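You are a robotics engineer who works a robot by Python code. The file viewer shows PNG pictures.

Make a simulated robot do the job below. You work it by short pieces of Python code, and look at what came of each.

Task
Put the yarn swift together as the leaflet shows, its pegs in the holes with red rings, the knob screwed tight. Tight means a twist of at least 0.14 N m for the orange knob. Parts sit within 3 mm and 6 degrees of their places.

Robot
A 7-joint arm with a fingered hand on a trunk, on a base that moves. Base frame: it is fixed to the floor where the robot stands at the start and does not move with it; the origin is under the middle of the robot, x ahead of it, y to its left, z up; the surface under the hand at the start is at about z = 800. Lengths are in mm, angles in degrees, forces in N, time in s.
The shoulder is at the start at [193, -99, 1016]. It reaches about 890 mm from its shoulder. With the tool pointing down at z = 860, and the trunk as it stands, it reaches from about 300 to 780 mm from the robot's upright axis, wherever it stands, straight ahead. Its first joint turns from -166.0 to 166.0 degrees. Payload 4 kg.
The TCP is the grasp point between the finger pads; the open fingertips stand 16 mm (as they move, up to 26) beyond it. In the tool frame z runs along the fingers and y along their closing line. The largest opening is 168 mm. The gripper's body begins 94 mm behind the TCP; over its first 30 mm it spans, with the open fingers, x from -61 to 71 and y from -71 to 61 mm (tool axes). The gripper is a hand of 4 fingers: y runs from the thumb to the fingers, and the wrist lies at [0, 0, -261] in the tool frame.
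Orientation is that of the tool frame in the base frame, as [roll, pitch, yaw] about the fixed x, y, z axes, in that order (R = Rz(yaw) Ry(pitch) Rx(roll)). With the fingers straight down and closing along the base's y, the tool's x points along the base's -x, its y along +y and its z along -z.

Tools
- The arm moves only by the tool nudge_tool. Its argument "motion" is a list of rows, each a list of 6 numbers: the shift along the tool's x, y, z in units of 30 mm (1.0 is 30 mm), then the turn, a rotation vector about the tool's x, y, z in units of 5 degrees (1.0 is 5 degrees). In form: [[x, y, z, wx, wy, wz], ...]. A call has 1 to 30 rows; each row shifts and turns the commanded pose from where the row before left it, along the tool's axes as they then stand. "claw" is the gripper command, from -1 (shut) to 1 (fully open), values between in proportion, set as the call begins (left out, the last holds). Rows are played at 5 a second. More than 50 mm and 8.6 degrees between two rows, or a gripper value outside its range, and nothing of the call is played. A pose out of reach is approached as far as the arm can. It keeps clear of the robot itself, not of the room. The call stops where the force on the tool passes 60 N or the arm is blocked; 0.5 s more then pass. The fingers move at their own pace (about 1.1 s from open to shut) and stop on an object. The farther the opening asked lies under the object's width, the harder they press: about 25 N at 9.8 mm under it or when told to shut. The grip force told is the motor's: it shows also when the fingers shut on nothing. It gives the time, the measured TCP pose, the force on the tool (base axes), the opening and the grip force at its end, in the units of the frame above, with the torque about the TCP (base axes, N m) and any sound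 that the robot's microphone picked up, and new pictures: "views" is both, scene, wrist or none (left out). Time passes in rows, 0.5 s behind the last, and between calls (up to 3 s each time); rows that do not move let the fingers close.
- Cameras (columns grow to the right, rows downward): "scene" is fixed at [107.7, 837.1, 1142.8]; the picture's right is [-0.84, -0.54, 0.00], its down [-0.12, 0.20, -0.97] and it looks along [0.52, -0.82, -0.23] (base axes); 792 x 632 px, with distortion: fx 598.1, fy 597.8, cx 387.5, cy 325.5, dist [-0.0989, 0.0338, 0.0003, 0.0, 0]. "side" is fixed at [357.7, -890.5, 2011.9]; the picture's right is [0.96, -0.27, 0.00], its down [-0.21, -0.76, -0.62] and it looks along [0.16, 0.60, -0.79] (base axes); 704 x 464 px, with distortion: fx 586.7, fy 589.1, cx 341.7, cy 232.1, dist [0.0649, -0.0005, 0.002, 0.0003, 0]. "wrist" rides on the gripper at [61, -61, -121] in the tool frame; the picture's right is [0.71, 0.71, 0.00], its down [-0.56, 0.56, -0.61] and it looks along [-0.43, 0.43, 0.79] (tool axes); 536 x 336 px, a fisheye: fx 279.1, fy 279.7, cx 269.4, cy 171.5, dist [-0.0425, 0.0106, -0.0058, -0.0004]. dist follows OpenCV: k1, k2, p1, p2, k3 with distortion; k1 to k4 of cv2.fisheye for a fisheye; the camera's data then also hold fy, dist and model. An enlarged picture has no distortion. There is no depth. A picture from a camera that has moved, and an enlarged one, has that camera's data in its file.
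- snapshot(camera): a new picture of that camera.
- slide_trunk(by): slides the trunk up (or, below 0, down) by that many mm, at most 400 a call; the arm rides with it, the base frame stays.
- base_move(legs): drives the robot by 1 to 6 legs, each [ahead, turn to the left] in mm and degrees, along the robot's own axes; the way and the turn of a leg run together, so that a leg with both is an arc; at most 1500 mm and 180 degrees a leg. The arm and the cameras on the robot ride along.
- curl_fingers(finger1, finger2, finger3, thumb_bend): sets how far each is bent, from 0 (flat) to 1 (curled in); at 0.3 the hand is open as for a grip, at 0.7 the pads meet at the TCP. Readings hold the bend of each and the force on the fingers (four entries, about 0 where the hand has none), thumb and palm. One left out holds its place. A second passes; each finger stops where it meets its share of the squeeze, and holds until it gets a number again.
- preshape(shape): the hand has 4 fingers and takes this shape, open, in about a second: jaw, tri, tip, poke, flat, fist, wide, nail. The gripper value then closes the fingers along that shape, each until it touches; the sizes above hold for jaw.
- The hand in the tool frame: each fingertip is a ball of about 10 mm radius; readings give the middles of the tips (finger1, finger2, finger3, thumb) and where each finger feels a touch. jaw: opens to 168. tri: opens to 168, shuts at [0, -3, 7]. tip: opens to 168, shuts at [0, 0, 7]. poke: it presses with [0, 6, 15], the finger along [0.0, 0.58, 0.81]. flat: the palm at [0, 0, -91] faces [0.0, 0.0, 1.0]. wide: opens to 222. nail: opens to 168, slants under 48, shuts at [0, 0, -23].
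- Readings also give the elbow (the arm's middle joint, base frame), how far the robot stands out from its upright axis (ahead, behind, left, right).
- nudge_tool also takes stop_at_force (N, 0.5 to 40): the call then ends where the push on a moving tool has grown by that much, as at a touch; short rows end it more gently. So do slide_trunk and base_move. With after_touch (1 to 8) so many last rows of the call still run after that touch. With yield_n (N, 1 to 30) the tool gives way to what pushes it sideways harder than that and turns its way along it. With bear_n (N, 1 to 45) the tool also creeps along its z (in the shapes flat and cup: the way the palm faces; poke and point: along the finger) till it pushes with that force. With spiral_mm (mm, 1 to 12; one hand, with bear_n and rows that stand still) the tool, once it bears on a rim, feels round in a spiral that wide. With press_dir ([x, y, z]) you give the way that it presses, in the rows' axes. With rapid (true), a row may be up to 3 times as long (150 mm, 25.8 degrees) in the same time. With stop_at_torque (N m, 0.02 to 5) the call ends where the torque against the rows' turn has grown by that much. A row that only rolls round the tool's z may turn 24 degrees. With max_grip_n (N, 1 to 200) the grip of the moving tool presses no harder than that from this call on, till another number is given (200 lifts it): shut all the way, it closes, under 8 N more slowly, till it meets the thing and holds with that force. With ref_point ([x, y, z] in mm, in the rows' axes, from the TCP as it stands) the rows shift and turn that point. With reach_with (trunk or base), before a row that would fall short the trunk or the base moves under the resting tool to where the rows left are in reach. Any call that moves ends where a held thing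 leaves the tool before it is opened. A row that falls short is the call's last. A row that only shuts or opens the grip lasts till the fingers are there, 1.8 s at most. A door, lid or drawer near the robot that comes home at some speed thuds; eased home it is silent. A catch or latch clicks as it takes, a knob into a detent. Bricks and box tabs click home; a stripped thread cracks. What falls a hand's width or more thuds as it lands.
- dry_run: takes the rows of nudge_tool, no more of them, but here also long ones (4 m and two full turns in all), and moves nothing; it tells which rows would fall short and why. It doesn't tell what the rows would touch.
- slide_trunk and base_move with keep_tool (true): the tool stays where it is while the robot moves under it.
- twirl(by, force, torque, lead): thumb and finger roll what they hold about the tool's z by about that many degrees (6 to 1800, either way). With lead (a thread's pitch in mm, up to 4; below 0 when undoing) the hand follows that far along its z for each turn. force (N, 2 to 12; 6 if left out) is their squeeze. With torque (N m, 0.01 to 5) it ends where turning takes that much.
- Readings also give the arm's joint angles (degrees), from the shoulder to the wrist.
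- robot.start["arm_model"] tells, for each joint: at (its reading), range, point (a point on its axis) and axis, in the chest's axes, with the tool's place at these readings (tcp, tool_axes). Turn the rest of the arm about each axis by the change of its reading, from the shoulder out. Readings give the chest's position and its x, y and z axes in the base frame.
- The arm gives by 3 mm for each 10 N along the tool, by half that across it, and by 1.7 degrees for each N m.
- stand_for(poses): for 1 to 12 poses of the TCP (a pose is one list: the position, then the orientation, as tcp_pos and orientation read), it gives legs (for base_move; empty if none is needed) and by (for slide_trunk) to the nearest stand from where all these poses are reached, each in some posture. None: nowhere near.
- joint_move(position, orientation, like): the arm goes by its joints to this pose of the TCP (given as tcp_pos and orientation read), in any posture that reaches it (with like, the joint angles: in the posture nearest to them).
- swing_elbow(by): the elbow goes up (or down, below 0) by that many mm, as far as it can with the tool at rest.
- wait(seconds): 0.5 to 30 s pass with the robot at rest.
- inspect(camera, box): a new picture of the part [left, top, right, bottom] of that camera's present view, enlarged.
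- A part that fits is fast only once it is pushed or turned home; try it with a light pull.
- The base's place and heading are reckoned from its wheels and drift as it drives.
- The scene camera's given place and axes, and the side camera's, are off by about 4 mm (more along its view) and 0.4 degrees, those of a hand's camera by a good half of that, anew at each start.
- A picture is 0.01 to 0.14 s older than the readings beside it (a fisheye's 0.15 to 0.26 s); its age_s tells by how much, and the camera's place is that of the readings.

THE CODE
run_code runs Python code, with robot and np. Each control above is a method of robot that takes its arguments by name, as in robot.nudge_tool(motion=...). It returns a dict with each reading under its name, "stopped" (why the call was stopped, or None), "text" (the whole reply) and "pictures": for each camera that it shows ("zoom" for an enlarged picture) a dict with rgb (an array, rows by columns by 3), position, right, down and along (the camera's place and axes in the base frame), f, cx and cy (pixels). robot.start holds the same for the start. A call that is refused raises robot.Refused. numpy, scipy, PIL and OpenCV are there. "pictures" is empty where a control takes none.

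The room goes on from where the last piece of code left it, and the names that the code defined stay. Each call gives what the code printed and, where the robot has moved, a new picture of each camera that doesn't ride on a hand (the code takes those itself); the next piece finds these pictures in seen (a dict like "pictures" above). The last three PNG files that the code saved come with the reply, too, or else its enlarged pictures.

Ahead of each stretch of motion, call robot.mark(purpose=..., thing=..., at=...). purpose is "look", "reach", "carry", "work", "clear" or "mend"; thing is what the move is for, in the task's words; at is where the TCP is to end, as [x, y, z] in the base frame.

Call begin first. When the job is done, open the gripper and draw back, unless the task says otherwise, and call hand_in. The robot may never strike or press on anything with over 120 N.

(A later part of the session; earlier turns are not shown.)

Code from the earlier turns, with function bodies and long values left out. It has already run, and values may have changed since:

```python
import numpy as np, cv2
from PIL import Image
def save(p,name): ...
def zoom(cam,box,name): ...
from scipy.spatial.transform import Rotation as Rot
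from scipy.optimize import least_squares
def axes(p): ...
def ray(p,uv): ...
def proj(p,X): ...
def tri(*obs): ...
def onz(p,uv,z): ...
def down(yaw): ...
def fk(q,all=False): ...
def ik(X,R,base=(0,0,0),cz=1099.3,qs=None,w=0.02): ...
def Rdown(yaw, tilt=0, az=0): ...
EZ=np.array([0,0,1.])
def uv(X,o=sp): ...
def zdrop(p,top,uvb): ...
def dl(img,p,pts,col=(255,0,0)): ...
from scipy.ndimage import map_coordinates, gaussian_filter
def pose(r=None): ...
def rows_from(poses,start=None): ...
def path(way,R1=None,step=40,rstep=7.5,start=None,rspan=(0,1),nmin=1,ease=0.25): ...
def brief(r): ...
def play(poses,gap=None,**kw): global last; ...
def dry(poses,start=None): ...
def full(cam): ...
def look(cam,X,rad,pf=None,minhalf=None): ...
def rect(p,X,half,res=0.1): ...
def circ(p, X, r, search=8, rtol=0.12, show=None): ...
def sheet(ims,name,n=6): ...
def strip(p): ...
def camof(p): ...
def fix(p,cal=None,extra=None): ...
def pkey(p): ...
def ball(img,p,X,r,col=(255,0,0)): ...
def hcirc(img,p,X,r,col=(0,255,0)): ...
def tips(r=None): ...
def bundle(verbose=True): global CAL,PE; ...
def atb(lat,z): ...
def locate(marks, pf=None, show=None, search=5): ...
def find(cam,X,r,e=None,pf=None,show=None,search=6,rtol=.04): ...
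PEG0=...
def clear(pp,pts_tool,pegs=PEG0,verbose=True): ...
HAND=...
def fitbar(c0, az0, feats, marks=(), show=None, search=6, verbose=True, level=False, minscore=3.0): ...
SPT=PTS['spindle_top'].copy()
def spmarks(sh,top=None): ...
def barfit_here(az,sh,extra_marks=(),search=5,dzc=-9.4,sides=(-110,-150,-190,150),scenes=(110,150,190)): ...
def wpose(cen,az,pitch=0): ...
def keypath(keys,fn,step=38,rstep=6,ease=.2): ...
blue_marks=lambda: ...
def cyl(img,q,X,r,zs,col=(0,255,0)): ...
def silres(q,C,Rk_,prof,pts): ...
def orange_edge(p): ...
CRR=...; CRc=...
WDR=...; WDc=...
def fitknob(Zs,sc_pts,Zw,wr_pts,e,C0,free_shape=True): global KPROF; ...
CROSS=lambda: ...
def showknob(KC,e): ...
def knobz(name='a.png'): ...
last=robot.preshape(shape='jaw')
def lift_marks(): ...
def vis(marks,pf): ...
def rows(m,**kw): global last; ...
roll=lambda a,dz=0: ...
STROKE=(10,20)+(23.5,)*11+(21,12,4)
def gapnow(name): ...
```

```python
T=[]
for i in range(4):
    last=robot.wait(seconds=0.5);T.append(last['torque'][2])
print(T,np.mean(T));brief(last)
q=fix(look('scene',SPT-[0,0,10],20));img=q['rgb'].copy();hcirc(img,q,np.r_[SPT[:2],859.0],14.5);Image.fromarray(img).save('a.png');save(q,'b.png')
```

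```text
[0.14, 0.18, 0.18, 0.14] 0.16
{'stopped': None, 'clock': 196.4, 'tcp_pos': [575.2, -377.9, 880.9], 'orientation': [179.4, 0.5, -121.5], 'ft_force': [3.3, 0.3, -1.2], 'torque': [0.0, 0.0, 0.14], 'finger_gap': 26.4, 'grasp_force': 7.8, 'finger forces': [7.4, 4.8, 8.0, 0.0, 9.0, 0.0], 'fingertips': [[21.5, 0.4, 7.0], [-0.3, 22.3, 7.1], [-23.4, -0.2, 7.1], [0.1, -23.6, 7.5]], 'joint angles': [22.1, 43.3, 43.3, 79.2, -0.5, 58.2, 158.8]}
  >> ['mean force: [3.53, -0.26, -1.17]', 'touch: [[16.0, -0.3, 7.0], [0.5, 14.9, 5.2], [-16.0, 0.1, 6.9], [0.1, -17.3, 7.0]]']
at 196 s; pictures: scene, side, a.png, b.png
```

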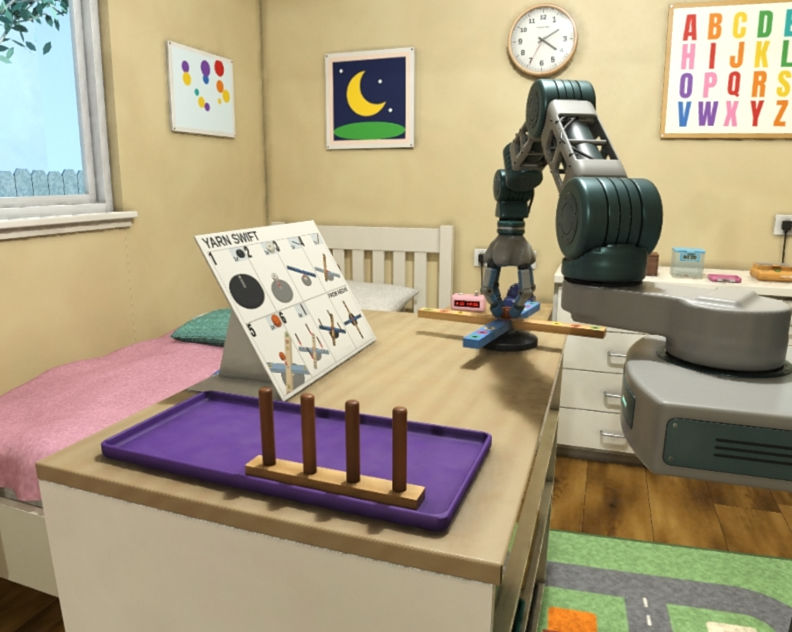

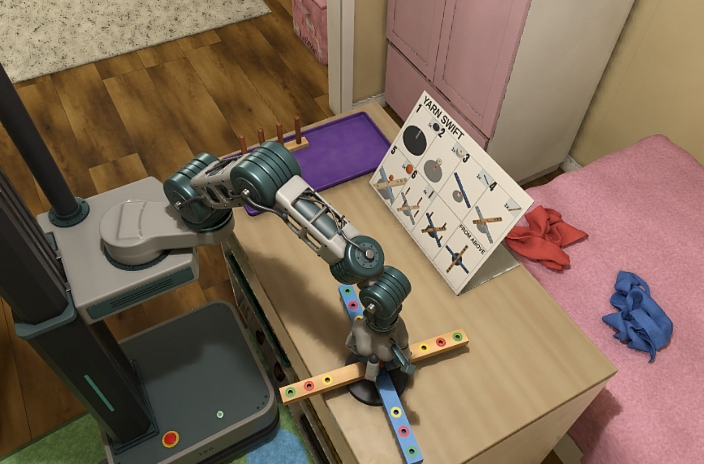

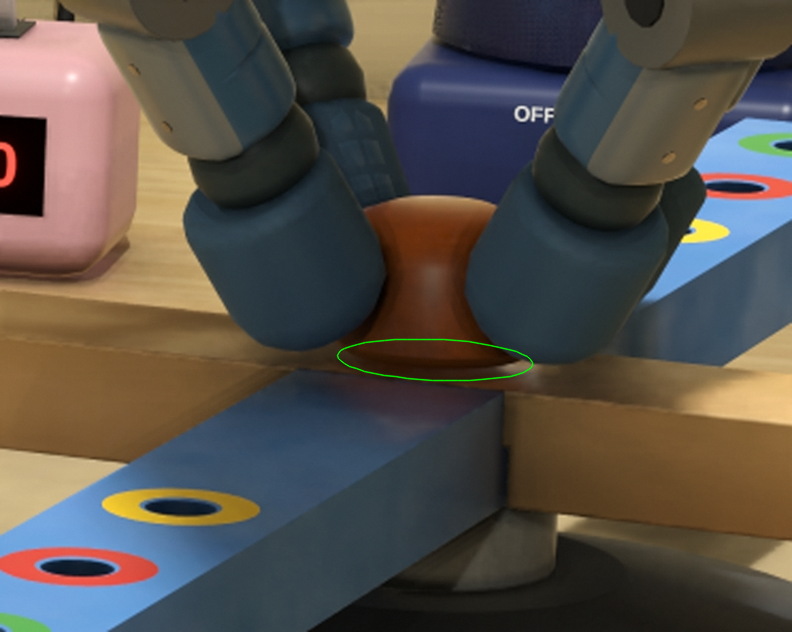

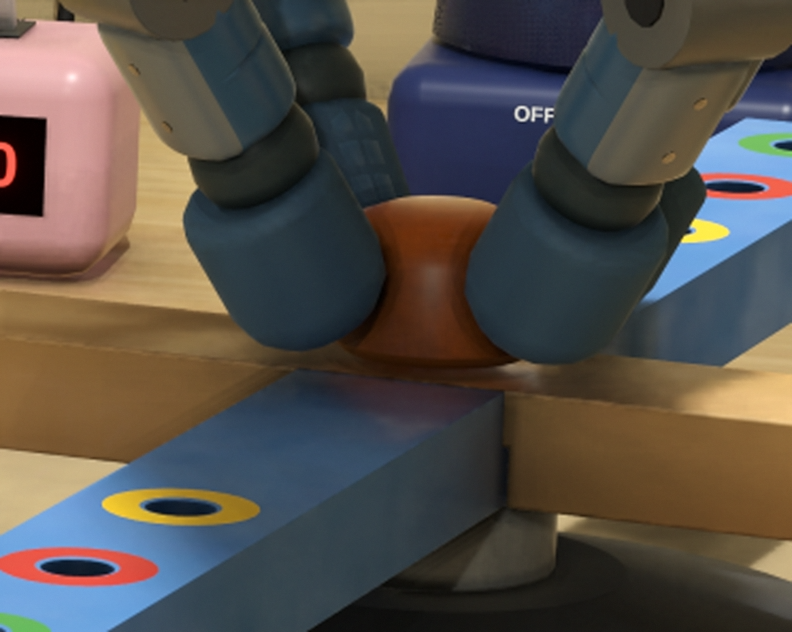

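```python
def tq(n=3):
    global last
    T=[last['torque'][2]]
    for i in range(n):
        last=robot.wait(seconds=0.5);T.append(last['torque'][2])
    print('torque',T,round(float(np.mean(T)),3),'yaw',last['orientation'][2],last['ft_force'],last['finger forces']);return np.mean(T)
rows([[0]*6,[0]*6,[0]*6,roll(1.5),roll(1.5),roll(1),[0]*6],gap=0,max_grip_n=15)
t=tq(2)
if t<0.21:
    rows([roll(1.5),roll(1.5),[0]*6]);t=tq(2)
gapnow('a.png')
```

```text
{'stopped': None, 'clock': 198.3, 'tcp_pos': [575.3, -377.9, 880.5], 'orientation': [179.4, 0.5, -125.0], 'ft_force': [2.2, -1.6, -2.0], 'torque': [0.0, 0.02, 0.45], 'finger_gap': 27.2, 'grasp_force': 14.7, 'finger forces': [15.5, 13.0, 14.8, 0.0, 15.7, 0.1], 'fingertips': [[21.6, -0.6, 7.4], [0.4, 21.3, 5.7], [-23.1, -0.4, 7.1], [-0.7, -23.5, 6.6]], 'joint angles': [21.9, 43.6, 43.4, 79.0, -0.5, 58.2, 162.3]}
  >> ['touch: [[16.0, 0.3, 6.7], [0.0, 15.0, 6.3], [-16.5, -0.6, 6.7], [0.0, -16.8, 7.6]]', "joints allow a turn about the tool's z of: [10.0, -350.0]"]
torque [0.45, 0.45, 0.43] 0.443 yaw -125.0 [1.7, -1.7, -0.9] [15.4, 13.0, 15.3, 0.0, 15.7, 0.0]
knob lower edge px 433.0 top 288.0
at 199 s; pictures: scene, side, a.png
```

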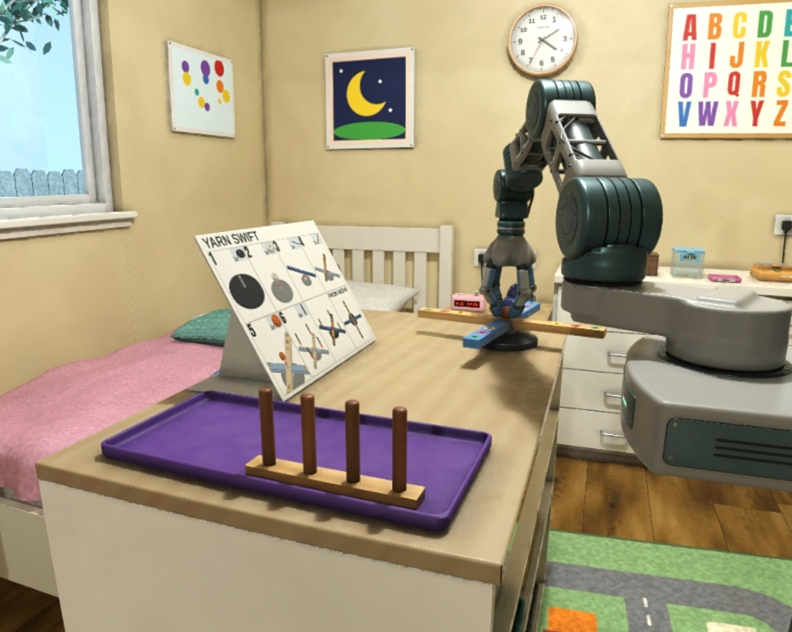

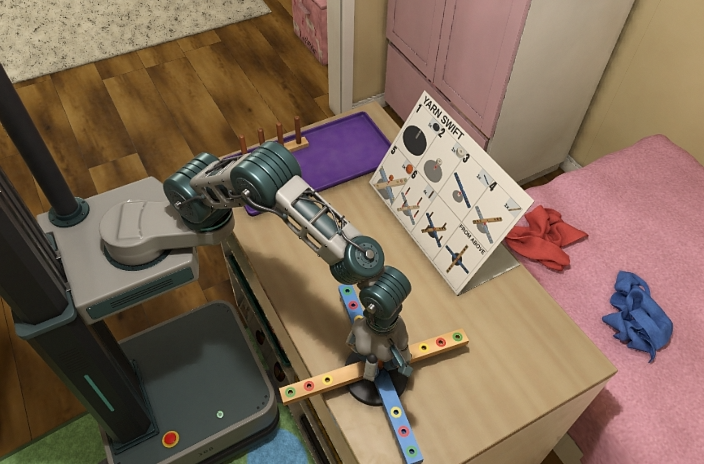

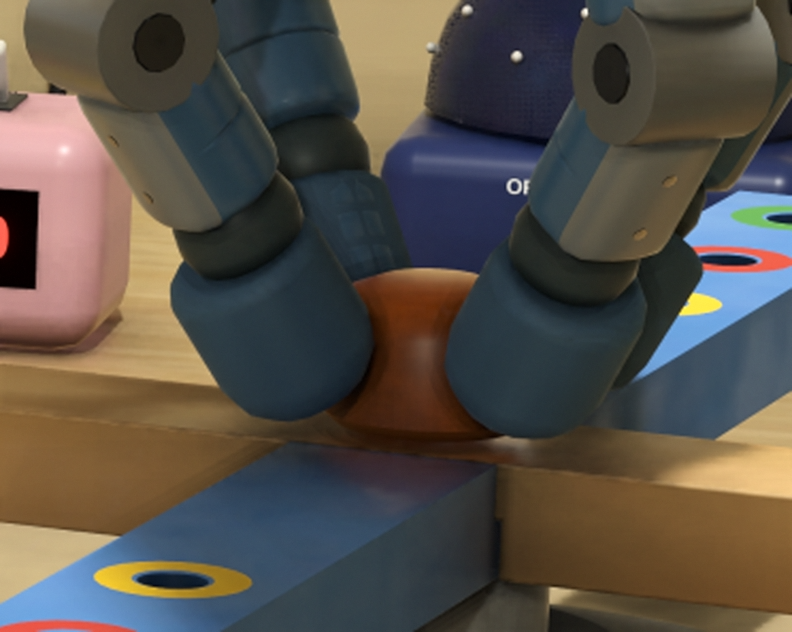

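```python
def pegedges(q,B,D,hs,r=8,search=5,show=None):
    # middle-line pixels of a cylinder seen in picture q (calibrated), near the guess B + h D
    im=gaussian_filter(q['rgb'].astype(float),(1,1,0));out=[]
    for h in hs:
        X=B+D*h;v=X-q['position'];v/=np.linalg.norm(v);n=np.cross(D,v);n/=np.linalg.norm(n)
        s=np.arange(-r-search-1,r+search+1.01,0.05);prof=0
        for dh in (-1.5,-.75,0,.75,1.5):
            u_=proj(q,X+D*dh+s[:,None]*n);prof=prof+np.stack([map_coordinates(im[...,c],[u_[:,1],u_[:,0]],order=1,mode='nearest') for c in range(3)],1)/5
        g=np.linalg.norm(np.gradient(prof,0.05,axis=0),axis=1);best=(0,0,0)
        for rr in np.arange(r-.5,r+.5,.05):
            o=np.arange(-search,search,.05);a=np.interp(o-rr,s,g);b=np.interp(o+rr,s,g);sc=np.sqrt(a*b);i=sc.argmax()
            if sc[i]>best[0]: best=(sc[i],o[i],rr)
        px=proj(q,X+n*best[1]);H,W=im.shape[:2]
        if best[0]>12 and 0<px[0]<W and 0<px[1]<H:
            out.append((strip(q),px,best[0],best[2]))
            if show is not None:
                for sg in (-1,1): cv2.circle(show,tuple(np.round(proj(q,X+n*(best[1]+sg*best[2]))).astype(int)),2,(0,255,0),-1)
    return out
def fitaxis(obs,B,prior=3.0):
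    def f(x):
        D=np.array([np.tan(np.radians(x[2])),np.tan(np.radians(x[3])),1]);D/=np.linalg.norm(D);P=np.r_[x[:2],B[2]];res=[]
        for q,px,s_,rr in obs:
            o,d=ray(q,px);n=np.cross(D,d);res.append((P-o)@n/np.linalg.norm(n)/.15)
        return np.r_[res,x[2:]/prior,(x[:2]-B[:2])/20]
    s=least_squares(f,np.r_[B[:2],0,0],loss='cauchy');cov=np.linalg.inv(s.jac.T@s.jac)
    return s.x,np.sqrt(np.diag(cov)),s.cost
PEG=[]
for i,g in enumerate(PEG0):
    ob=[]
    for cam in ('scene','side'):
        q=fix(look(cam,g+[0,0,47],58));img=q['rgb'].copy();ob+=pegedges(q,g,EZ,np.arange(8,88,8),search=4,show=img)
        if i==3: Image.fromarray(img).save(cam+'.png')
    x,sd,cst=fitaxis(ob,g);print(i,len(ob),np.round(x,2).tolist(),np.round(sd,2).tolist(),round(cst,1),np.median([o[3] for o in ob]));PEG.append(x)
RED={'far_b':CRc+CRR@[-150,0,0],'far_w':WDc+WDR@[150,0,0],'near_w':WDc+WDR@[-150,0,0],'near_b':CRc+CRR@[150,0,0]};print(RED)
BS=(74.4,7.6,12.3)
for k in ('far_b','far_w'):
    for tilt in (0,3,5,7):
        for z in (945,985):
            Rr=Rdown(-20,tilt,-42);X=np.r_[RED[k][:2],z];q,er=ik(X,Rr,BS,qs=[45,5,50,50,0,70,70]);print(k,tilt,z,q,round(er,1))
```

```text
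0 20 [415.59, 334.02, 0.2, -0.25] [0.17, 0.34, 0.18, 0.4] 6.0 7.849999999999999
1 18 [469.89, 344.25, -0.23, 0.35] [0.43, 0.6, 0.36, 0.53] 6.4 7.899999999999999
2 20 [523.47, 355.59, 0.07, -0.07] [0.18, 0.25, 0.17, 0.26] 3.1 7.874999999999998
3 20 [577.59, 366.02, -0.17, 0.32] [0.13, 0.18, 0.14, 0.21] 1.1 7.899999999999999
{'far_b': array([ 585.9, -527.5,  859.7]), 'far_w': array([ 727.6, -367.6,  859.3]), 'near_w': array([ 428.3, -387.9,  859.4]), 'near_b': array([ 569.9, -227.9,  859.1])}
far_b 0 945 [62.6  0.2 70.9 15.5 -0.1 93.4 59.6] 1.2
far_b 0 985 [62.7  0.1 67.1 15.1 -0.  96.9 59.6] 8.1
far_b 3 945 [57.8  7.  59.3 37.4 -3.3 80.3 60.6] 0.0
far_b 3 985 [65.3 -2.5 60.3 27.6 -6.  88.9 65.6] 2.1
far_b 5 945 [56.4  9.1 55.3 44.9 -3.7 74.9 60.4] 0.0
far_b 5 985 [58.7  6.7 55.4 36.7 -7.8 82.9 64.7] 0.0
far_b 7 945 [55.4 10.8 52.  50.9 -4.2 70.1 60.2] 0.0
far_b 7 985 [56.8  9.3 51.3 44.3 -6.6 77.4 62.7] 0.0
far_w 0 945 [45.3  0.2 70.6 16.1 -0.  93.2 76.9] 0.6
far_w 0 985 [45.4  0.  67.  15.1 -0.  97.  76.9] 7.6
far_w 3 945 [43.1  2.5 58.4 39.   2.5 79.6 74.2] 0.0
far_w 3 985 [43.1  1.8 59.7 28.7  8.3 88.4 69.1] 1.9
far_w 5 945 [42.4  3.2 54.4 46.4  2.8 74.2 74. ] 0.0
far_w 5 985 [42.8  2.3 54.6 38.1  6.  82.3 71.3] 0.0
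far_w 7 945 [41.8  3.8 51.2 52.5  3.  69.4 73.8] 0.0
far_w 7 985 [42.1  3.1 50.4 45.9  4.8 76.8 72.3] 0.0
at 199 s; pictures: scene.png, side.png
```

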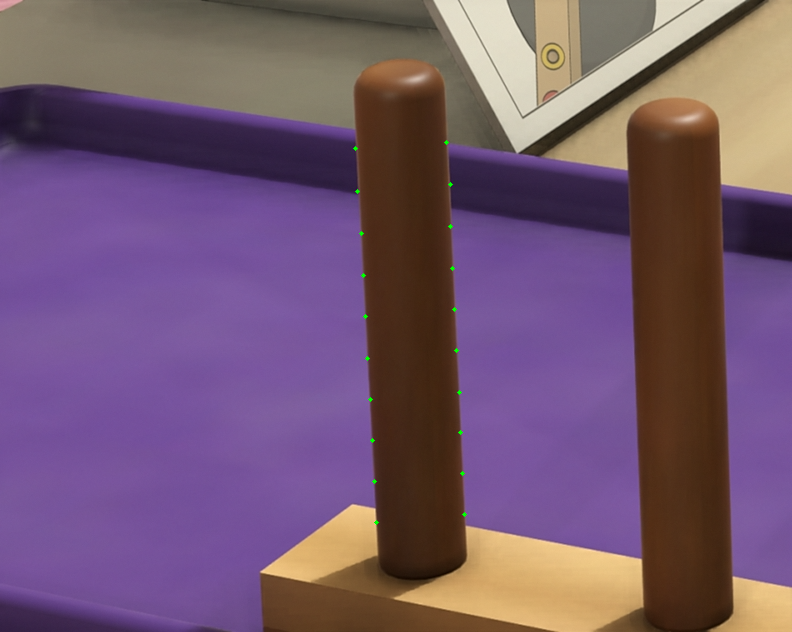

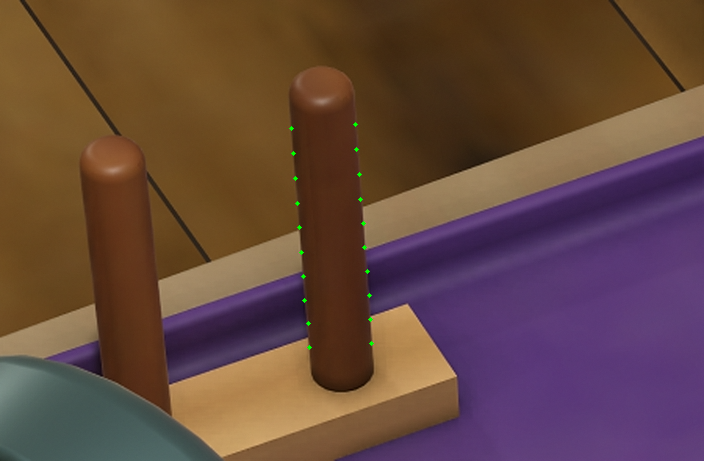

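```python
p,R=pose()
robot.mark(purpose='clear',thing='orange knob',at=[float(p[0]),float(p[1]),900])
rows([[0]*6,[0]*6,[0,0,-.15,0,0,0],[0,0,-.55,0,0,0]],gap=44)
Rp=Rdown(56.4,5,34)
def pegtcp(i,Rp,z=890): return np.r_[PEG[i][:2],z]-Rp@[0,0,6.5]
g=pegtcp(3,Rp);app=g+[0,0,50]
p,R=pose()
def yawpath(way,yaws,tilts,**kw):
    # way: points; yaws: unwrapped yaw at each; tilts: lean (deg) toward the azimuth yaw-22.4
    p,R=pose();K=[np.r_[p,yaws[0],tilts[0]]]+[np.r_[w,y,t] for w,y,t in zip(way,yaws[1:],tilts[1:])]
    return keypath(K,lambda k:(k[:3],Rdown(k[3],k[4],k[3]-22.4)),**kw)
y0=last['orientation'][2]
pp=yawpath([[575,-345,935],[560,-150,965],[560,120,975],[572,320,968],app],[y0,y0+22,y0+78,y0+140,50,56.4],[0,0,1,3,5,5],step=46,rstep=8.2,ease=.12)
print(len(pp));clear(pp,HAND);dry(pp)
robot.mark(purpose='reach',thing='first peg',at=[float(x) for x in g])
if len(pp)<=30:
    play(pp,gap=36,views='wrist');save(last['pictures']['wrist'],'a.png')
    save(look('scene',SPT-[0,0,5],35),'b.png');save(look('scene',app-[0,0,40],80),'c.png')
```

```text
{'stopped': None, 'clock': 201.3, 'tcp_pos': [574.4, -376.7, 903.2], 'orientation': [179.4, 0.4, -125.8], 'ft_force': [0.2, -0.1, 0.6], 'torque': [-0.01, -0.01, 0.01], 'finger_gap': 44.6, 'grasp_force': 0.1, 'finger forces': [0.0, 0.1, 0.0, 0.0, 0.0, 0.0], 'fingertips': [[32.2, 0.4, 7.3], [-0.3, 31.2, 6.3], [-32.2, 0.7, 6.5], [-0.4, -30.8, 7.0]], 'joint angles': [22.0, 43.5, 41.0, 78.5, -0.6, 61.1, 163.1]}
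  >> ["joints allow a turn about the tool's z of: [10.0, -350.0]"]
26
{'leaf': 178, 'peg': 28, 'link': 114}
every row is in reach
fingertips at the last pose, as now bent (base frame): [[599.0, 392.0, 937.0], [607.0, 348.0, 937.0], [563.0, 339.0, 932.0], [555.0, 383.0, 934.0]]
{'stopped': None, 'clock': 207.6, 'tcp_pos': [581.8, 360.4, 941.8], 'orientation': [177.8, -4.7, 56.2], 'ft_force': [1.3, 0.3, -0.6], 'torque': [-0.01, 0.0, 0.0], 'finger_gap': 35.8, 'grasp_force': 0.1, 'finger forces': [0.0, 0.0, 0.1, 0.0, 0.1, 0.1], 'fingertips': [[27.9, -0.1, 6.9], [-0.4, 27.2, 7.2], [-27.0, 0.1, 6.6], [0.2, -27.6, 8.0]], 'joint angles': [-33.1, 11.3, 19.1, 105.5, 0.4, 50.4, 67.6]}
  >> ["joints allow a turn about the tool's z of: [110.0, -250.0]"]
at 208 s; pictures: scene, side, a.png, b.png, c.png
```

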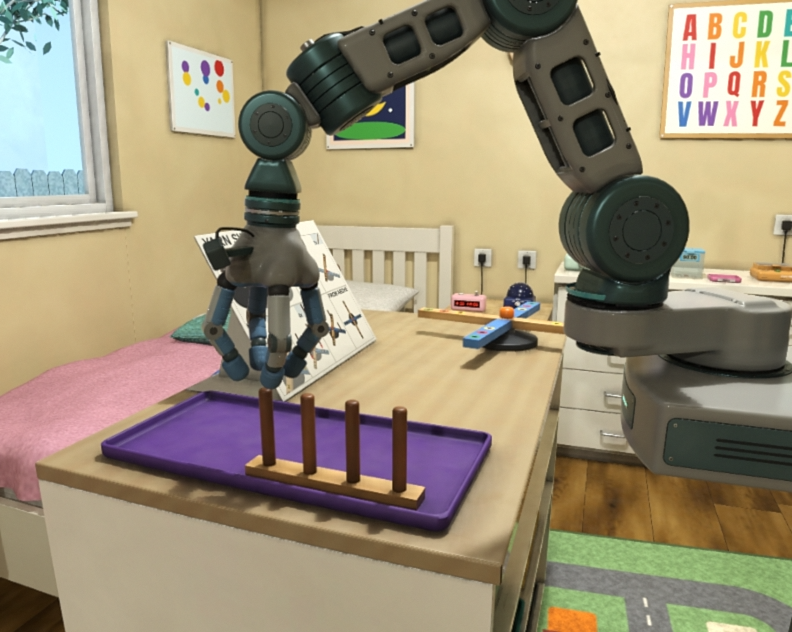

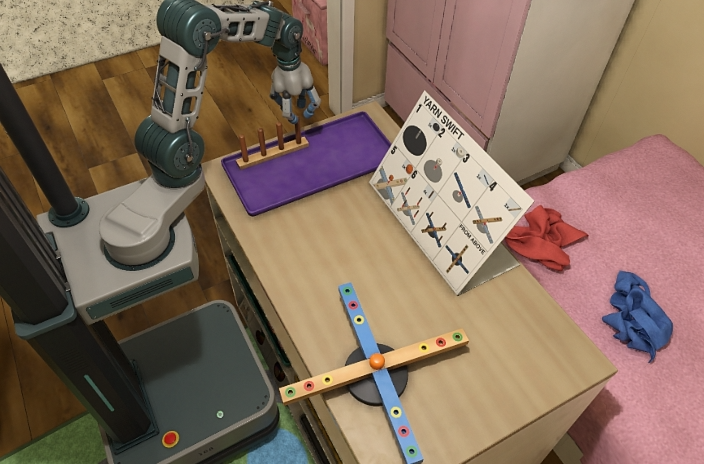

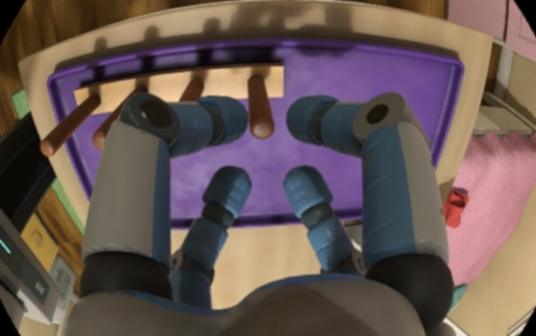

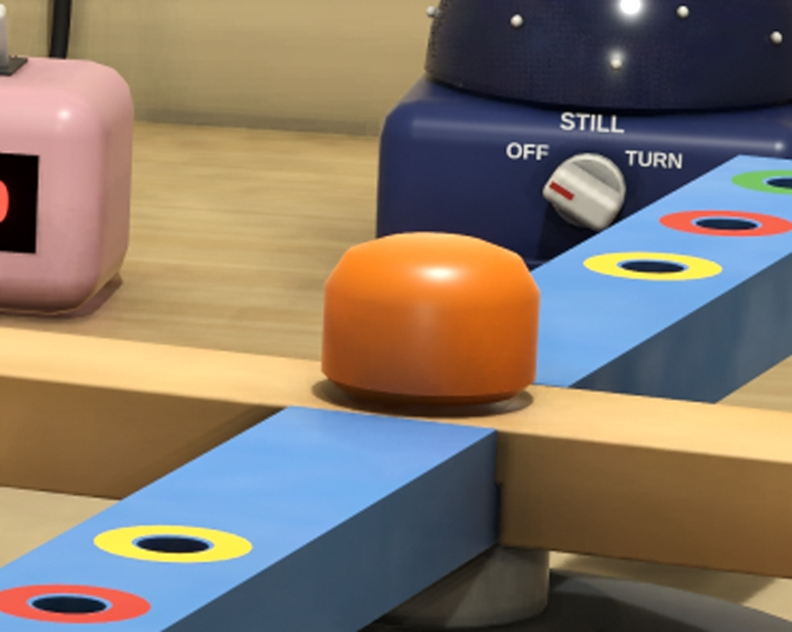

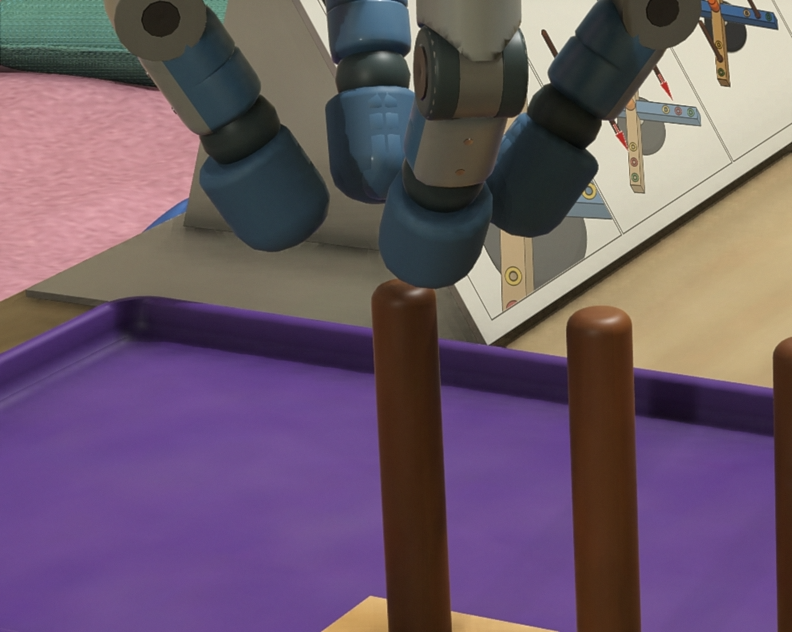

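```python
PPROF=[(7.9,0),(7.9,89.5),(7,92),(5.5,93.5),(3,94.2)]
def pegrel(i,name=None):
    # correction e (true - reading, xy) from the standing peg's outline in the wrist picture
    B=np.r_[PEG[i][:2],820.4];q=fix(look('wrist',B+[0,0,60],35));im=gaussian_filter(q['rgb'].astype(float),(1.2,1.2,0))
    gy,gx=np.gradient(im,axis=(0,1));best=(-1,)
    def score(d):
        H=silres(q,B+[d[0],d[1],0],np.eye(3),PPROF,[(0,0)])[1];H2=np.roll(H,-1,0);P=[];N=[]
        for a,b in zip(H,H2):
            L=np.linalg.norm(b-a);n=max(1,int(L/4));t=(b-a)/L
            for k in range(n): P.append(a+(b-a)*(k+.5)/n);N.append([t[1]*min(1,L/4),-t[0]*min(1,L/4)])
        P=np.array(P);N=np.array(N)
        g=np.stack([map_coordinates(gx[...,c],[P[:,1],P[:,0]],order=1)*N[:,0]+map_coordinates(gy[...,c],[P[:,1],P[:,0]],order=1)*N[:,1] for c in range(3)],1)
        return np.sqrt(np.linalg.norm(g,axis=1)).sum(),H
    for st,rg,c0 in ((0.7,5,None),(0.15,0.7,1)):
        c=np.zeros(2) if c0 is None else best[1]
        for dx in np.arange(-rg,rg+.01,st):
            for dy in np.arange(-rg,rg+.01,st):
                s_,H=score(c+[dx,dy])
                if s_>best[0]: best=(s_,c+[dx,dy],H)
    if name:
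        img=q['rgb'].copy();cv2.polylines(img,[np.round(best[2]).astype(np.int32)],True,(0,255,0),1,cv2.LINE_AA);Image.fromarray(img).save(name)
    print('peg seen at',best[1]);return best[1]
d=pegrel(3,'a.png')
MOUNT=np.array([1.2,-0.6,0])   # the hand's true middle against the wrist camera's fit, tool axes
p,R=pose();g2=g+np.r_[d,0]-R@MOUNT;print(g2,p)
play(path([np.r_[g2[:2],930],g2],Rp,step=14))
print(tips().mean(0))
save(look('scene',g2-[0,0,10],70),'b.png');save(look('wrist',g2,40),'c.png')
```

```text
peg seen at [ 1.9 -0.2]
[578.9 364.2 896.4] [581.8 360.4 941.8]
{'stopped': None, 'clock': 209.1, 'tcp_pos': [577.5, 369.4, 897.4], 'orientation': [178.2, -4.0, 56.6], 'ft_force': [0.6, 0.1, 0.0], 'torque': [0.01, -0.02, 0.0], 'finger_gap': 35.8, 'grasp_force': 0.0, 'finger forces': [0.0, 0.0, 0.0, 0.0, 0.0, 0.1], 'fingertips': [[27.9, -0.1, 6.9], [-0.4, 27.2, 7.2], [-27.0, 0.1, 6.6], [0.2, -27.6, 8.0]], 'joint angles': [-33.6, 10.9, 25.2, 106.7, 0.4, 43.6, 68.1]}
  >> ["joints allow a turn about the tool's z of: [110.0, -250.0]"]
[578.  369.9 890.3]
at 209 s; pictures: scene, side, a.png, b.png, c.png
```

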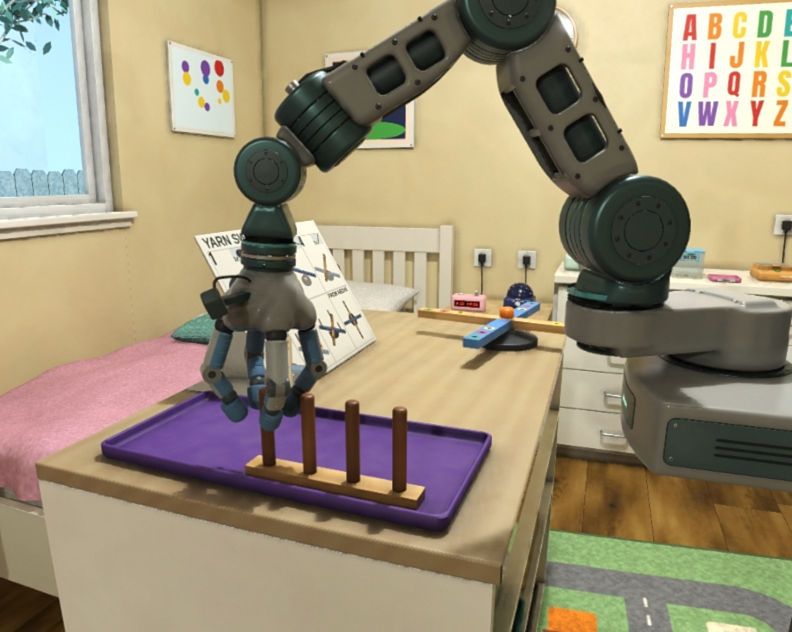

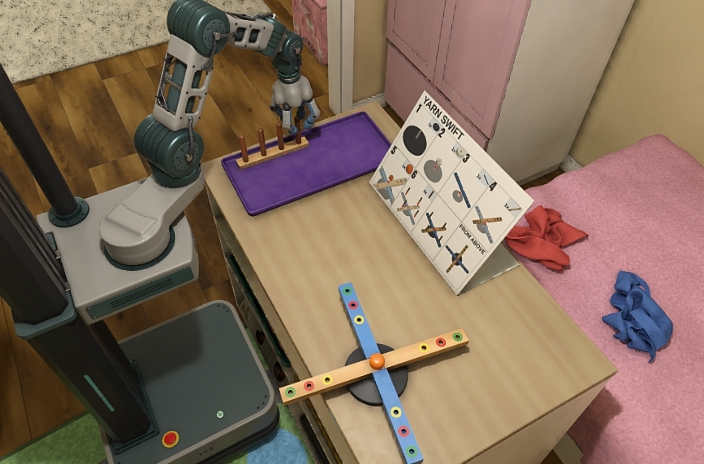

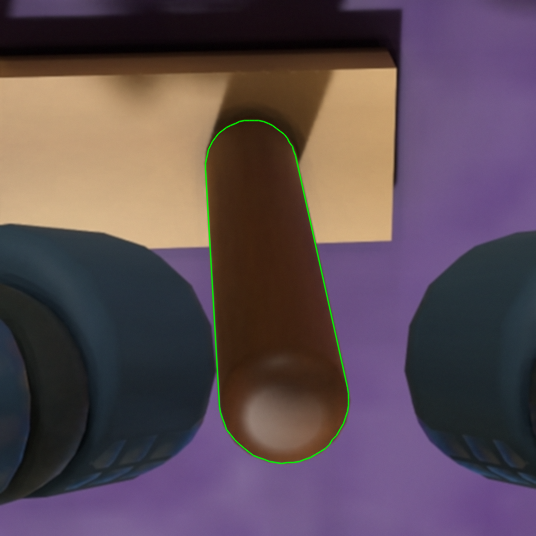

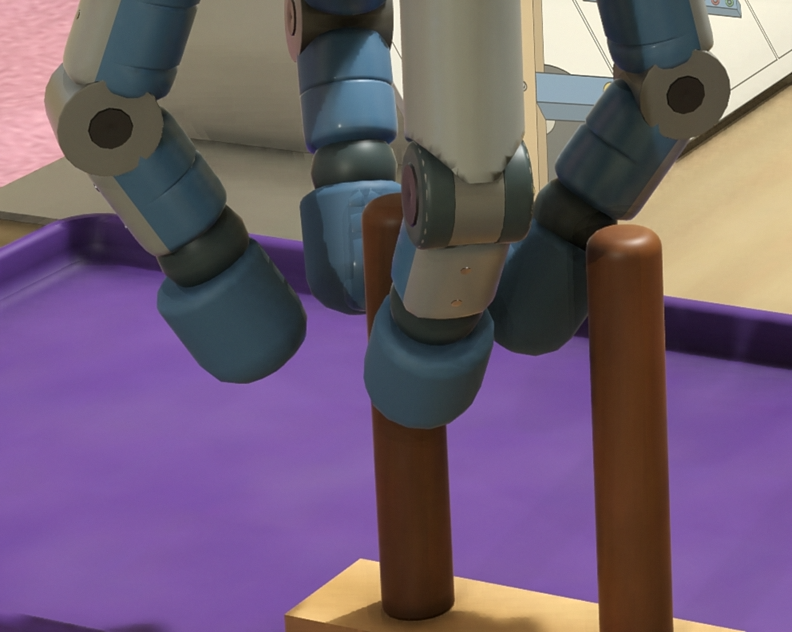

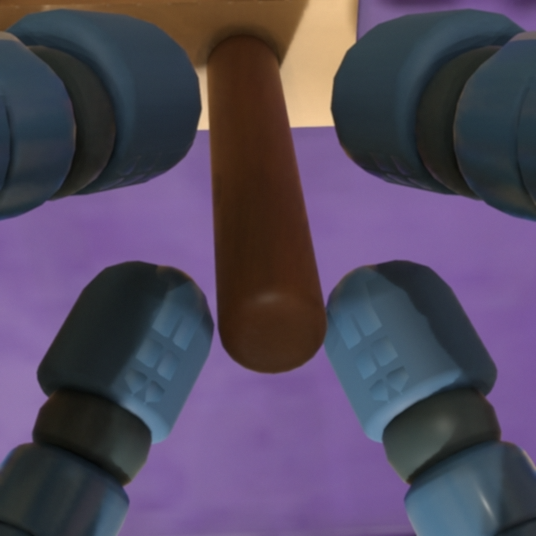

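```python
import re,ast
def drytips(row):
    t=robot.dry_run(motion=[row])['text'];m=re.search(r'base frame\): (\[\[.*\]\])',t);return np.array(ast.literal_eval(m.group(1))).mean(0) if m else None
def cmdpose():
    L=40;a=[drytips([s*L*(k==0),s*L*(k==1),0,0,0,0]) for k in (0,1) for s in (1,-1)]
    if any(x is None for x in a): print('no tips');return None
    x=(a[0]-a[1]);y=(a[2]-a[3]);x/=np.linalg.norm(x);y/=np.linalg.norm(y);U_,_,V_=np.linalg.svd(np.array([x,y,np.cross(x,y)]).T);Rc=U_@V_
    return np.mean(a,0)-Rc@np.mean(last['fingertips'],0),Rc
print(robot.dry_run(motion=[[40,0,0,0,0,0]])['text'])
cp=cmdpose()
if cp: print(cp[0],Rot.from_matrix(cp[1]).as_euler('xyz',degrees=True),last['tcp_pos'],last['orientation'])
d=pegrel(3,'a.png');p,R=pose();print('needed shift',g+np.r_[d,0]-R@MOUNT-p)
```

```text
would fall short: row 1 (row 1: the arm can't take that pose from this posture; short by 1021.0 mm and 0.0 degrees; no clear posture reaches the last pose from here; with reach_with the robot looks for a place from which the rows are in reach)
fingertips at the last pose, as now bent (base frame): [[1251.0, 1392.0, 981.0], [1258.0, 1354.0, 980.0], [1221.0, 1346.0, 977.0], [1212.0, 1384.0, 978.0]]
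[577.  368.9 896.6] [178.3  -4.3  56.6] [577.5, 369.4, 897.4] [178.2, -4.0, 56.6]
peg seen at [2.2 0.5]
needed shift [ 1.7 -4.5 -1. ]
at 209 s; pictures: scene, side, a.png
```

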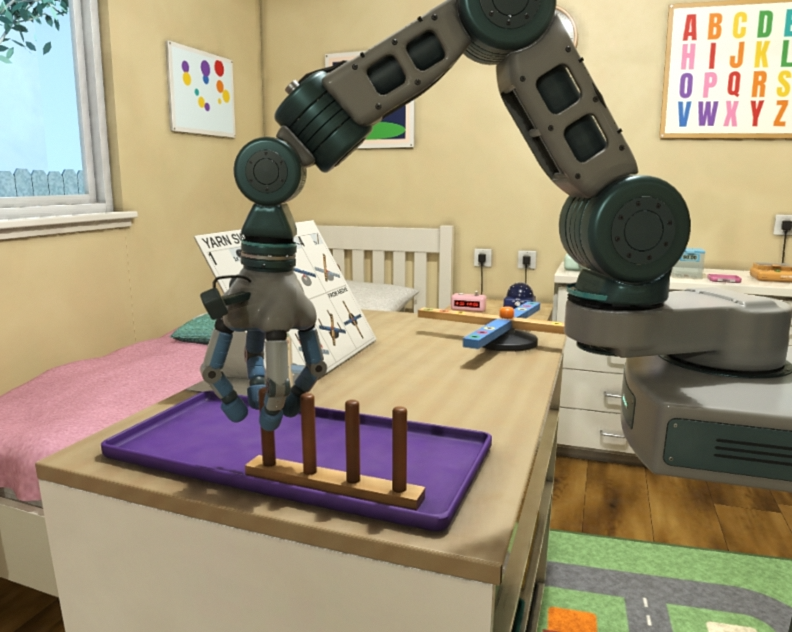

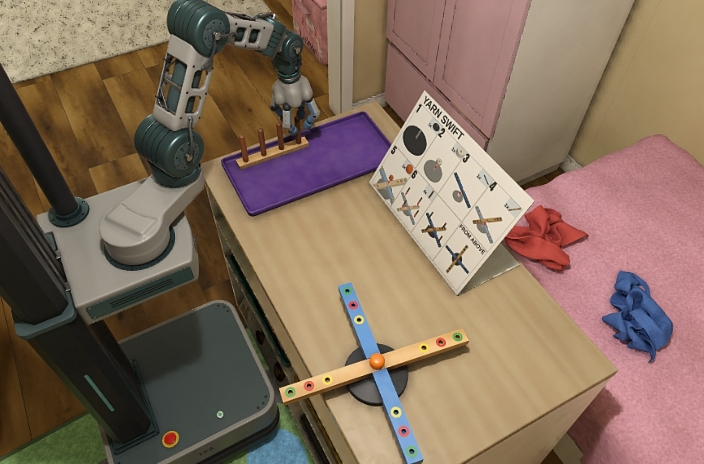

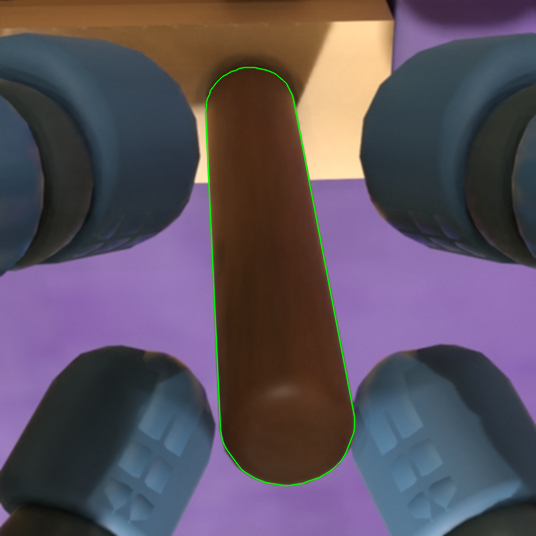

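```python
def playc(poses,gap=None,start=None,**kw):
    # rows counted from the commanded pose
    global last
    if gap is not None: kw['claw']=float(np.clip(gap/84-1,-1,1))
    last=robot.nudge_tool(motion=rows_from(poses,start or cmdpose()),**kw);brief(last);return last
cp,cR=cmdpose()
playc([(cp+[1.2,-3,-.5],Rp),(cp+[1.7,-4.3,-.8],Rp)],start=(cp,cR))
rows([[0]*6]*3,gap=0,max_grip_n=12)
cp,cR=cmdpose()
robot.mark(purpose='carry',thing='first peg',at=[586,-527,935])
playc([(cp+[0,0,d],cR) for d in (2,5,9,13,18,23)],start=(cp,cR),stop_at_force=6)
p,R=pose()
save(look('scene',p-[0,0,45],70),'a.png');save(look('scene',p-[0,0,82],20),'b.png');save(look('wrist',p-[0,0,60],40),'c.png')
```

```text
{'stopped': None, 'clock': 209.9, 'tcp_pos': [579.1, 365.4, 894.8], 'orientation': [178.3, -4.7, 56.7], 'ft_force': [-0.5, 0.0, -0.2], 'torque': [0.0, 0.04, -0.01], 'finger_gap': 35.8, 'grasp_force': 0.1, 'finger forces': [0.0, 0.1, 0.0, 0.0, 0.0, 0.0], 'fingertips': [[27.9, -0.1, 6.9], [-0.4, 27.2, 7.2], [-27.0, 0.1, 6.6], [0.2, -27.6, 8.0]], 'joint angles': [-33.1, 11.3, 24.8, 107.8, -0.3, 42.4, 67.8]}
  >> ["joints allow a turn about the tool's z of: [110.0, -250.0]"]
{'stopped': None, 'clock': 211.7, 'tcp_pos': [579.1, 365.4, 894.8], 'orientation': [178.3, -4.7, 56.5], 'ft_force': [-0.3, -0.3, 0.8], 'torque': [-0.01, 0.0, 0.01], 'finger_gap': 11.6, 'grasp_force': 12.2, 'finger forces': [10.5, 11.1, 10.7, 0.1, 11.0, 0.1], 'fingertips': [[15.7, -0.7, 5.5], [0.2, 14.9, 5.9], [-15.0, -0.1, 5.6], [-0.2, -13.2, 6.0]], 'joint angles': [-33.1, 11.3, 24.8, 107.8, -0.3, 42.4, 67.8]}
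  >> ['mean force: [-0.07, 0.14, 0.22]', 'touch: [[8.4, 0.1, 6.6], [0.3, 8.1, 5.2], [-8.4, -0.1, 7.4], [0.2, -8.1, 6.3]]', "joints allow a turn about the tool's z of: [110.0, -250.0]"]
{'stopped': None, 'clock': 213.3, 'tcp_pos': [579.0, 364.3, 918.4], 'orientation': [178.3, -4.7, 56.5], 'ft_force': [0.7, -0.1, 0.3], 'torque': [0.01, -0.01, 0.0], 'finger_gap': 12.2, 'grasp_force': 11.7, 'finger forces': [10.6, 11.2, 10.7, 0.0, 11.2, 0.0], 'fingertips': [[15.7, -0.7, 5.5], [0.2, 14.9, 5.9], [-15.0, -0.1, 5.6], [-0.2, -13.2, 6.0]], 'joint angles': [-33.0, 11.2, 21.7, 107.0, -0.4, 46.3, 67.7]}
  >> ['touch: [[7.7, 0.0, 5.8], [-0.3, 7.7, 6.0], [-9.2, 0.3, 7.3], [0.0, -8.6, 6.3]]', "joints allow a turn about the tool's z of: [110.0, -250.0]"]
at 213 s; pictures: scene, side, a.png, b.png, c.png
```

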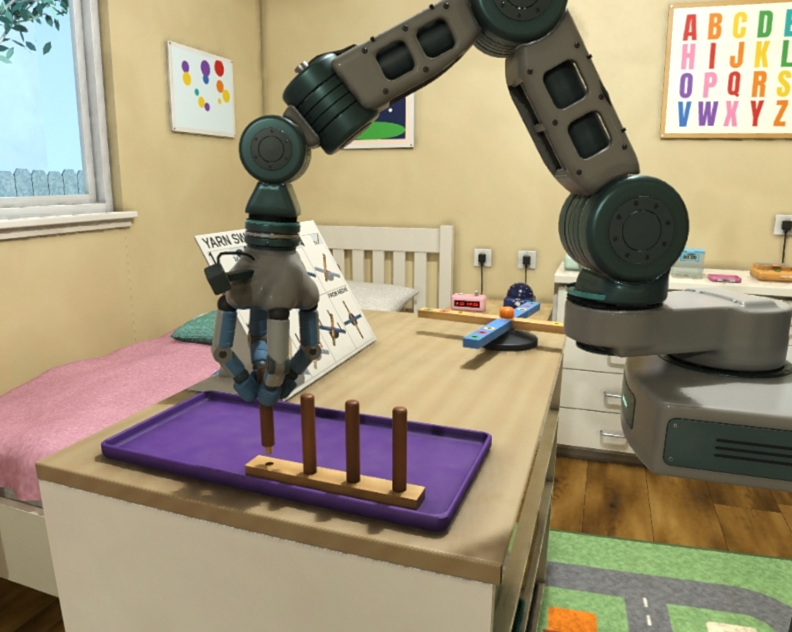

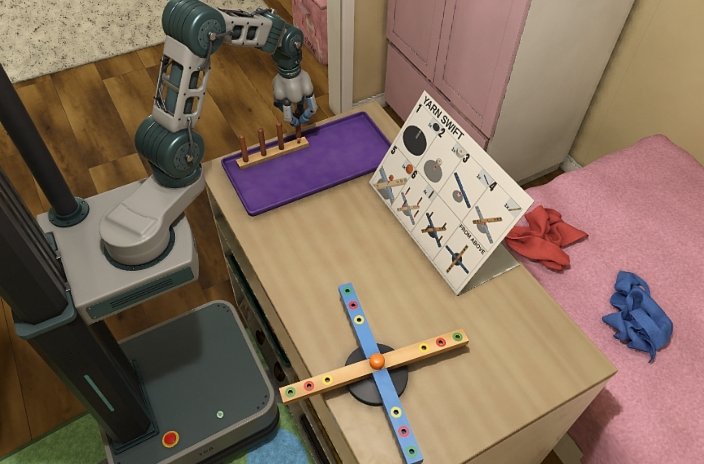

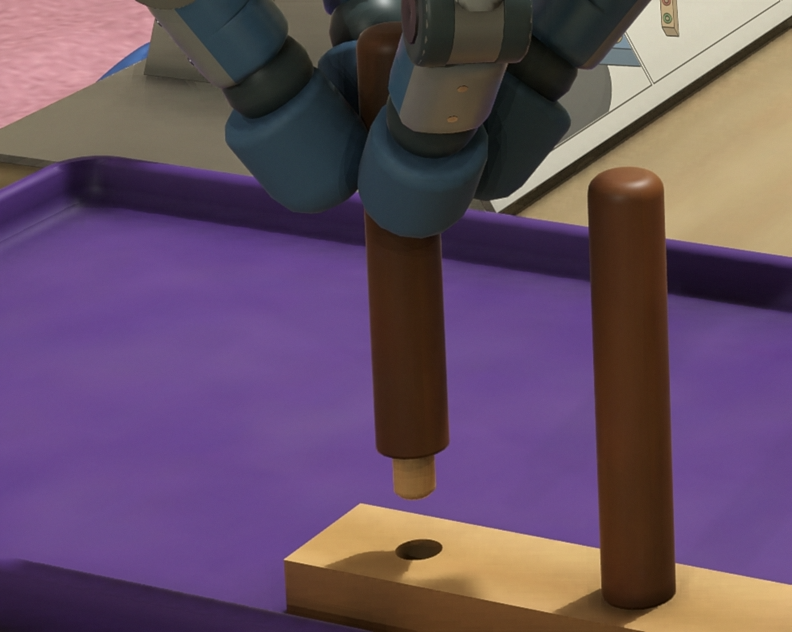

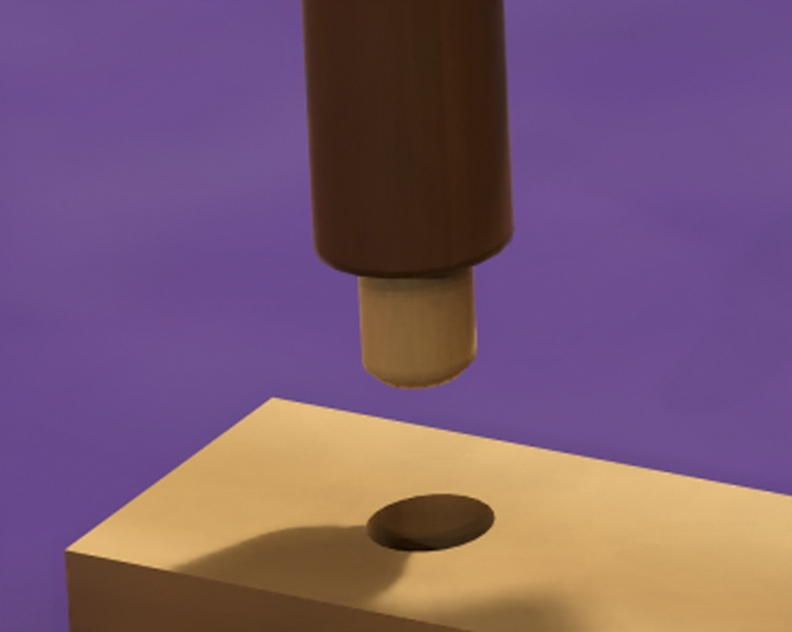

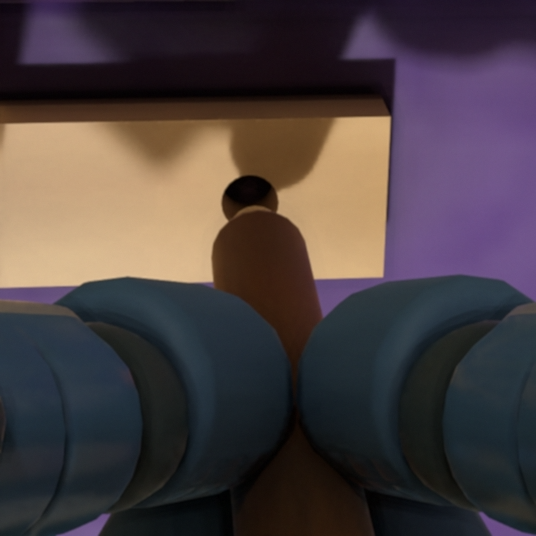

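```python
def crossfit(sh=None,search=6):
    global CRc,CRR,WDc,WDR,RED
    az=lambda R_:np.degrees(np.arctan2(R_[1,0],R_[0,0]))
    CRc,CRR,_=fitbar(CRc,az(CRR),[('side',s,0,10.85) for s in (-190,-150,-110,110,150,190)]+[('scene',s,0,10.85) for s in (110,190,-110,-190)],show=sh,search=search,verbose=False)
    WDc,WDR,_=fitbar(WDc,az(WDR),[('side',s,0,10.85) for s in (-190,-150,-110,110,150,190)]+[('scene',s,0,10.85) for s in (-190,190,110)],show=sh,search=search,verbose=False)
    RED={'far_b':CRc+CRR@[-150,0,0],'far_w':WDc+WDR@[150,0,0],'near_w':WDc+WDR@[-150,0,0],'near_b':CRc+CRR@[150,0,0]};print(RED)
crossfit()
cp,cR=cmdpose();p,R=pose()
PB=cR.T@np.array([-.6,1.2,-74.5])   # the peg's shoulder in the tool
def carry_peg(way,hole,dyaw,zoff=19,**kw):
    cp,cR=cmdpose();Rz=lambda a:Rot.from_euler('z',a,degrees=True).as_matrix()
    end=np.r_[hole[:2]-[2,-.5],859+zoff]-Rz(dyaw)@cR@PB
    K=[np.r_[cp,0]]+[np.r_[w[:3],w[3]*dyaw] for w in way]+[np.r_[end,dyaw]]
    pp=keypath(K,lambda k:(k[:3],Rz(k[3])@cR),step=46,rstep=8,ease=.17);print(len(pp))
    t=robot.dry_run(motion=rows_from(pp,(cp,cR)))['text'];print(t.split('\n')[0]);return pp,(cp,cR),t.startswith('every')
pp,st,ok=carry_peg([(590,320,945,.04),(600,100,985,.3),(590,-300,992,.8),(585,-480,978,.97)],RED['far_b'],-76)
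clear(pp,HAND,pegs=PEG0[:3])
if ok and len(pp)<=30:
    playc(pp,start=st,views='wrist');save(last['pictures']['wrist'],'a.png')
    save(look('wrist',RED['far_b']+[0,0,12],28),'b.png');save(look('scene',RED['far_b']+[0,0,40],55),'c.png')
```

```text
bar [577.81, -377.65, 859.43] az,pitch,roll [92.99, 0.12, 0.0] e [0.0, 0.0, 0.0, 0.0, 0.0, 0.0] n 10
weak scene -190 0.5
weak scene 110 2.8
bar [577.8, -378.24, 860.65] az,pitch,roll [4.0, 0.4, -0.0] e [0.0, 0.0, 0.0, 0.0, 0.0, 0.0] n 7
{'far_b': array([ 585.6, -527.4,  859.7]), 'far_w': array([ 727.4, -367.8,  859.6]), 'near_w': array([ 428.2, -388.7,  861.7]), 'near_b': array([ 570. , -227.9,  859.1])}
24
every row is in reach
{'leaf': 152, 'peg': 18, 'link': 160}
{'stopped': None, 'clock': 218.6, 'tcp_pos': [583.8, -529.0, 952.0], 'orientation': [178.0, -4.5, -19.6], 'ft_force': [-0.1, 0.0, 1.0], 'torque': [0.0, 0.01, 0.01], 'finger_gap': 12.2, 'grasp_force': 12.4, 'finger forces': [10.2, 11.8, 9.9, 0.1, 11.2, 0.0], 'fingertips': [[14.4, 0.1, 6.0], [0.2, 14.9, 5.9], [-15.0, -0.1, 5.6], [-0.2, -13.2, 6.0]], 'joint angles': [50.6, 17.2, 56.7, 40.8, -5.1, 77.6, 59.1]}
  >> ['touch: [[7.6, -0.7, 6.6], [-0.5, 7.5, 6.2], [-7.9, 0.1, 6.5], [0.3, -7.6, 5.8]]', "joints allow a turn about the tool's z of: [110.0, -230.0]"]
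at 219 s; pictures: scene, side, a.png, b.png, c.png
```

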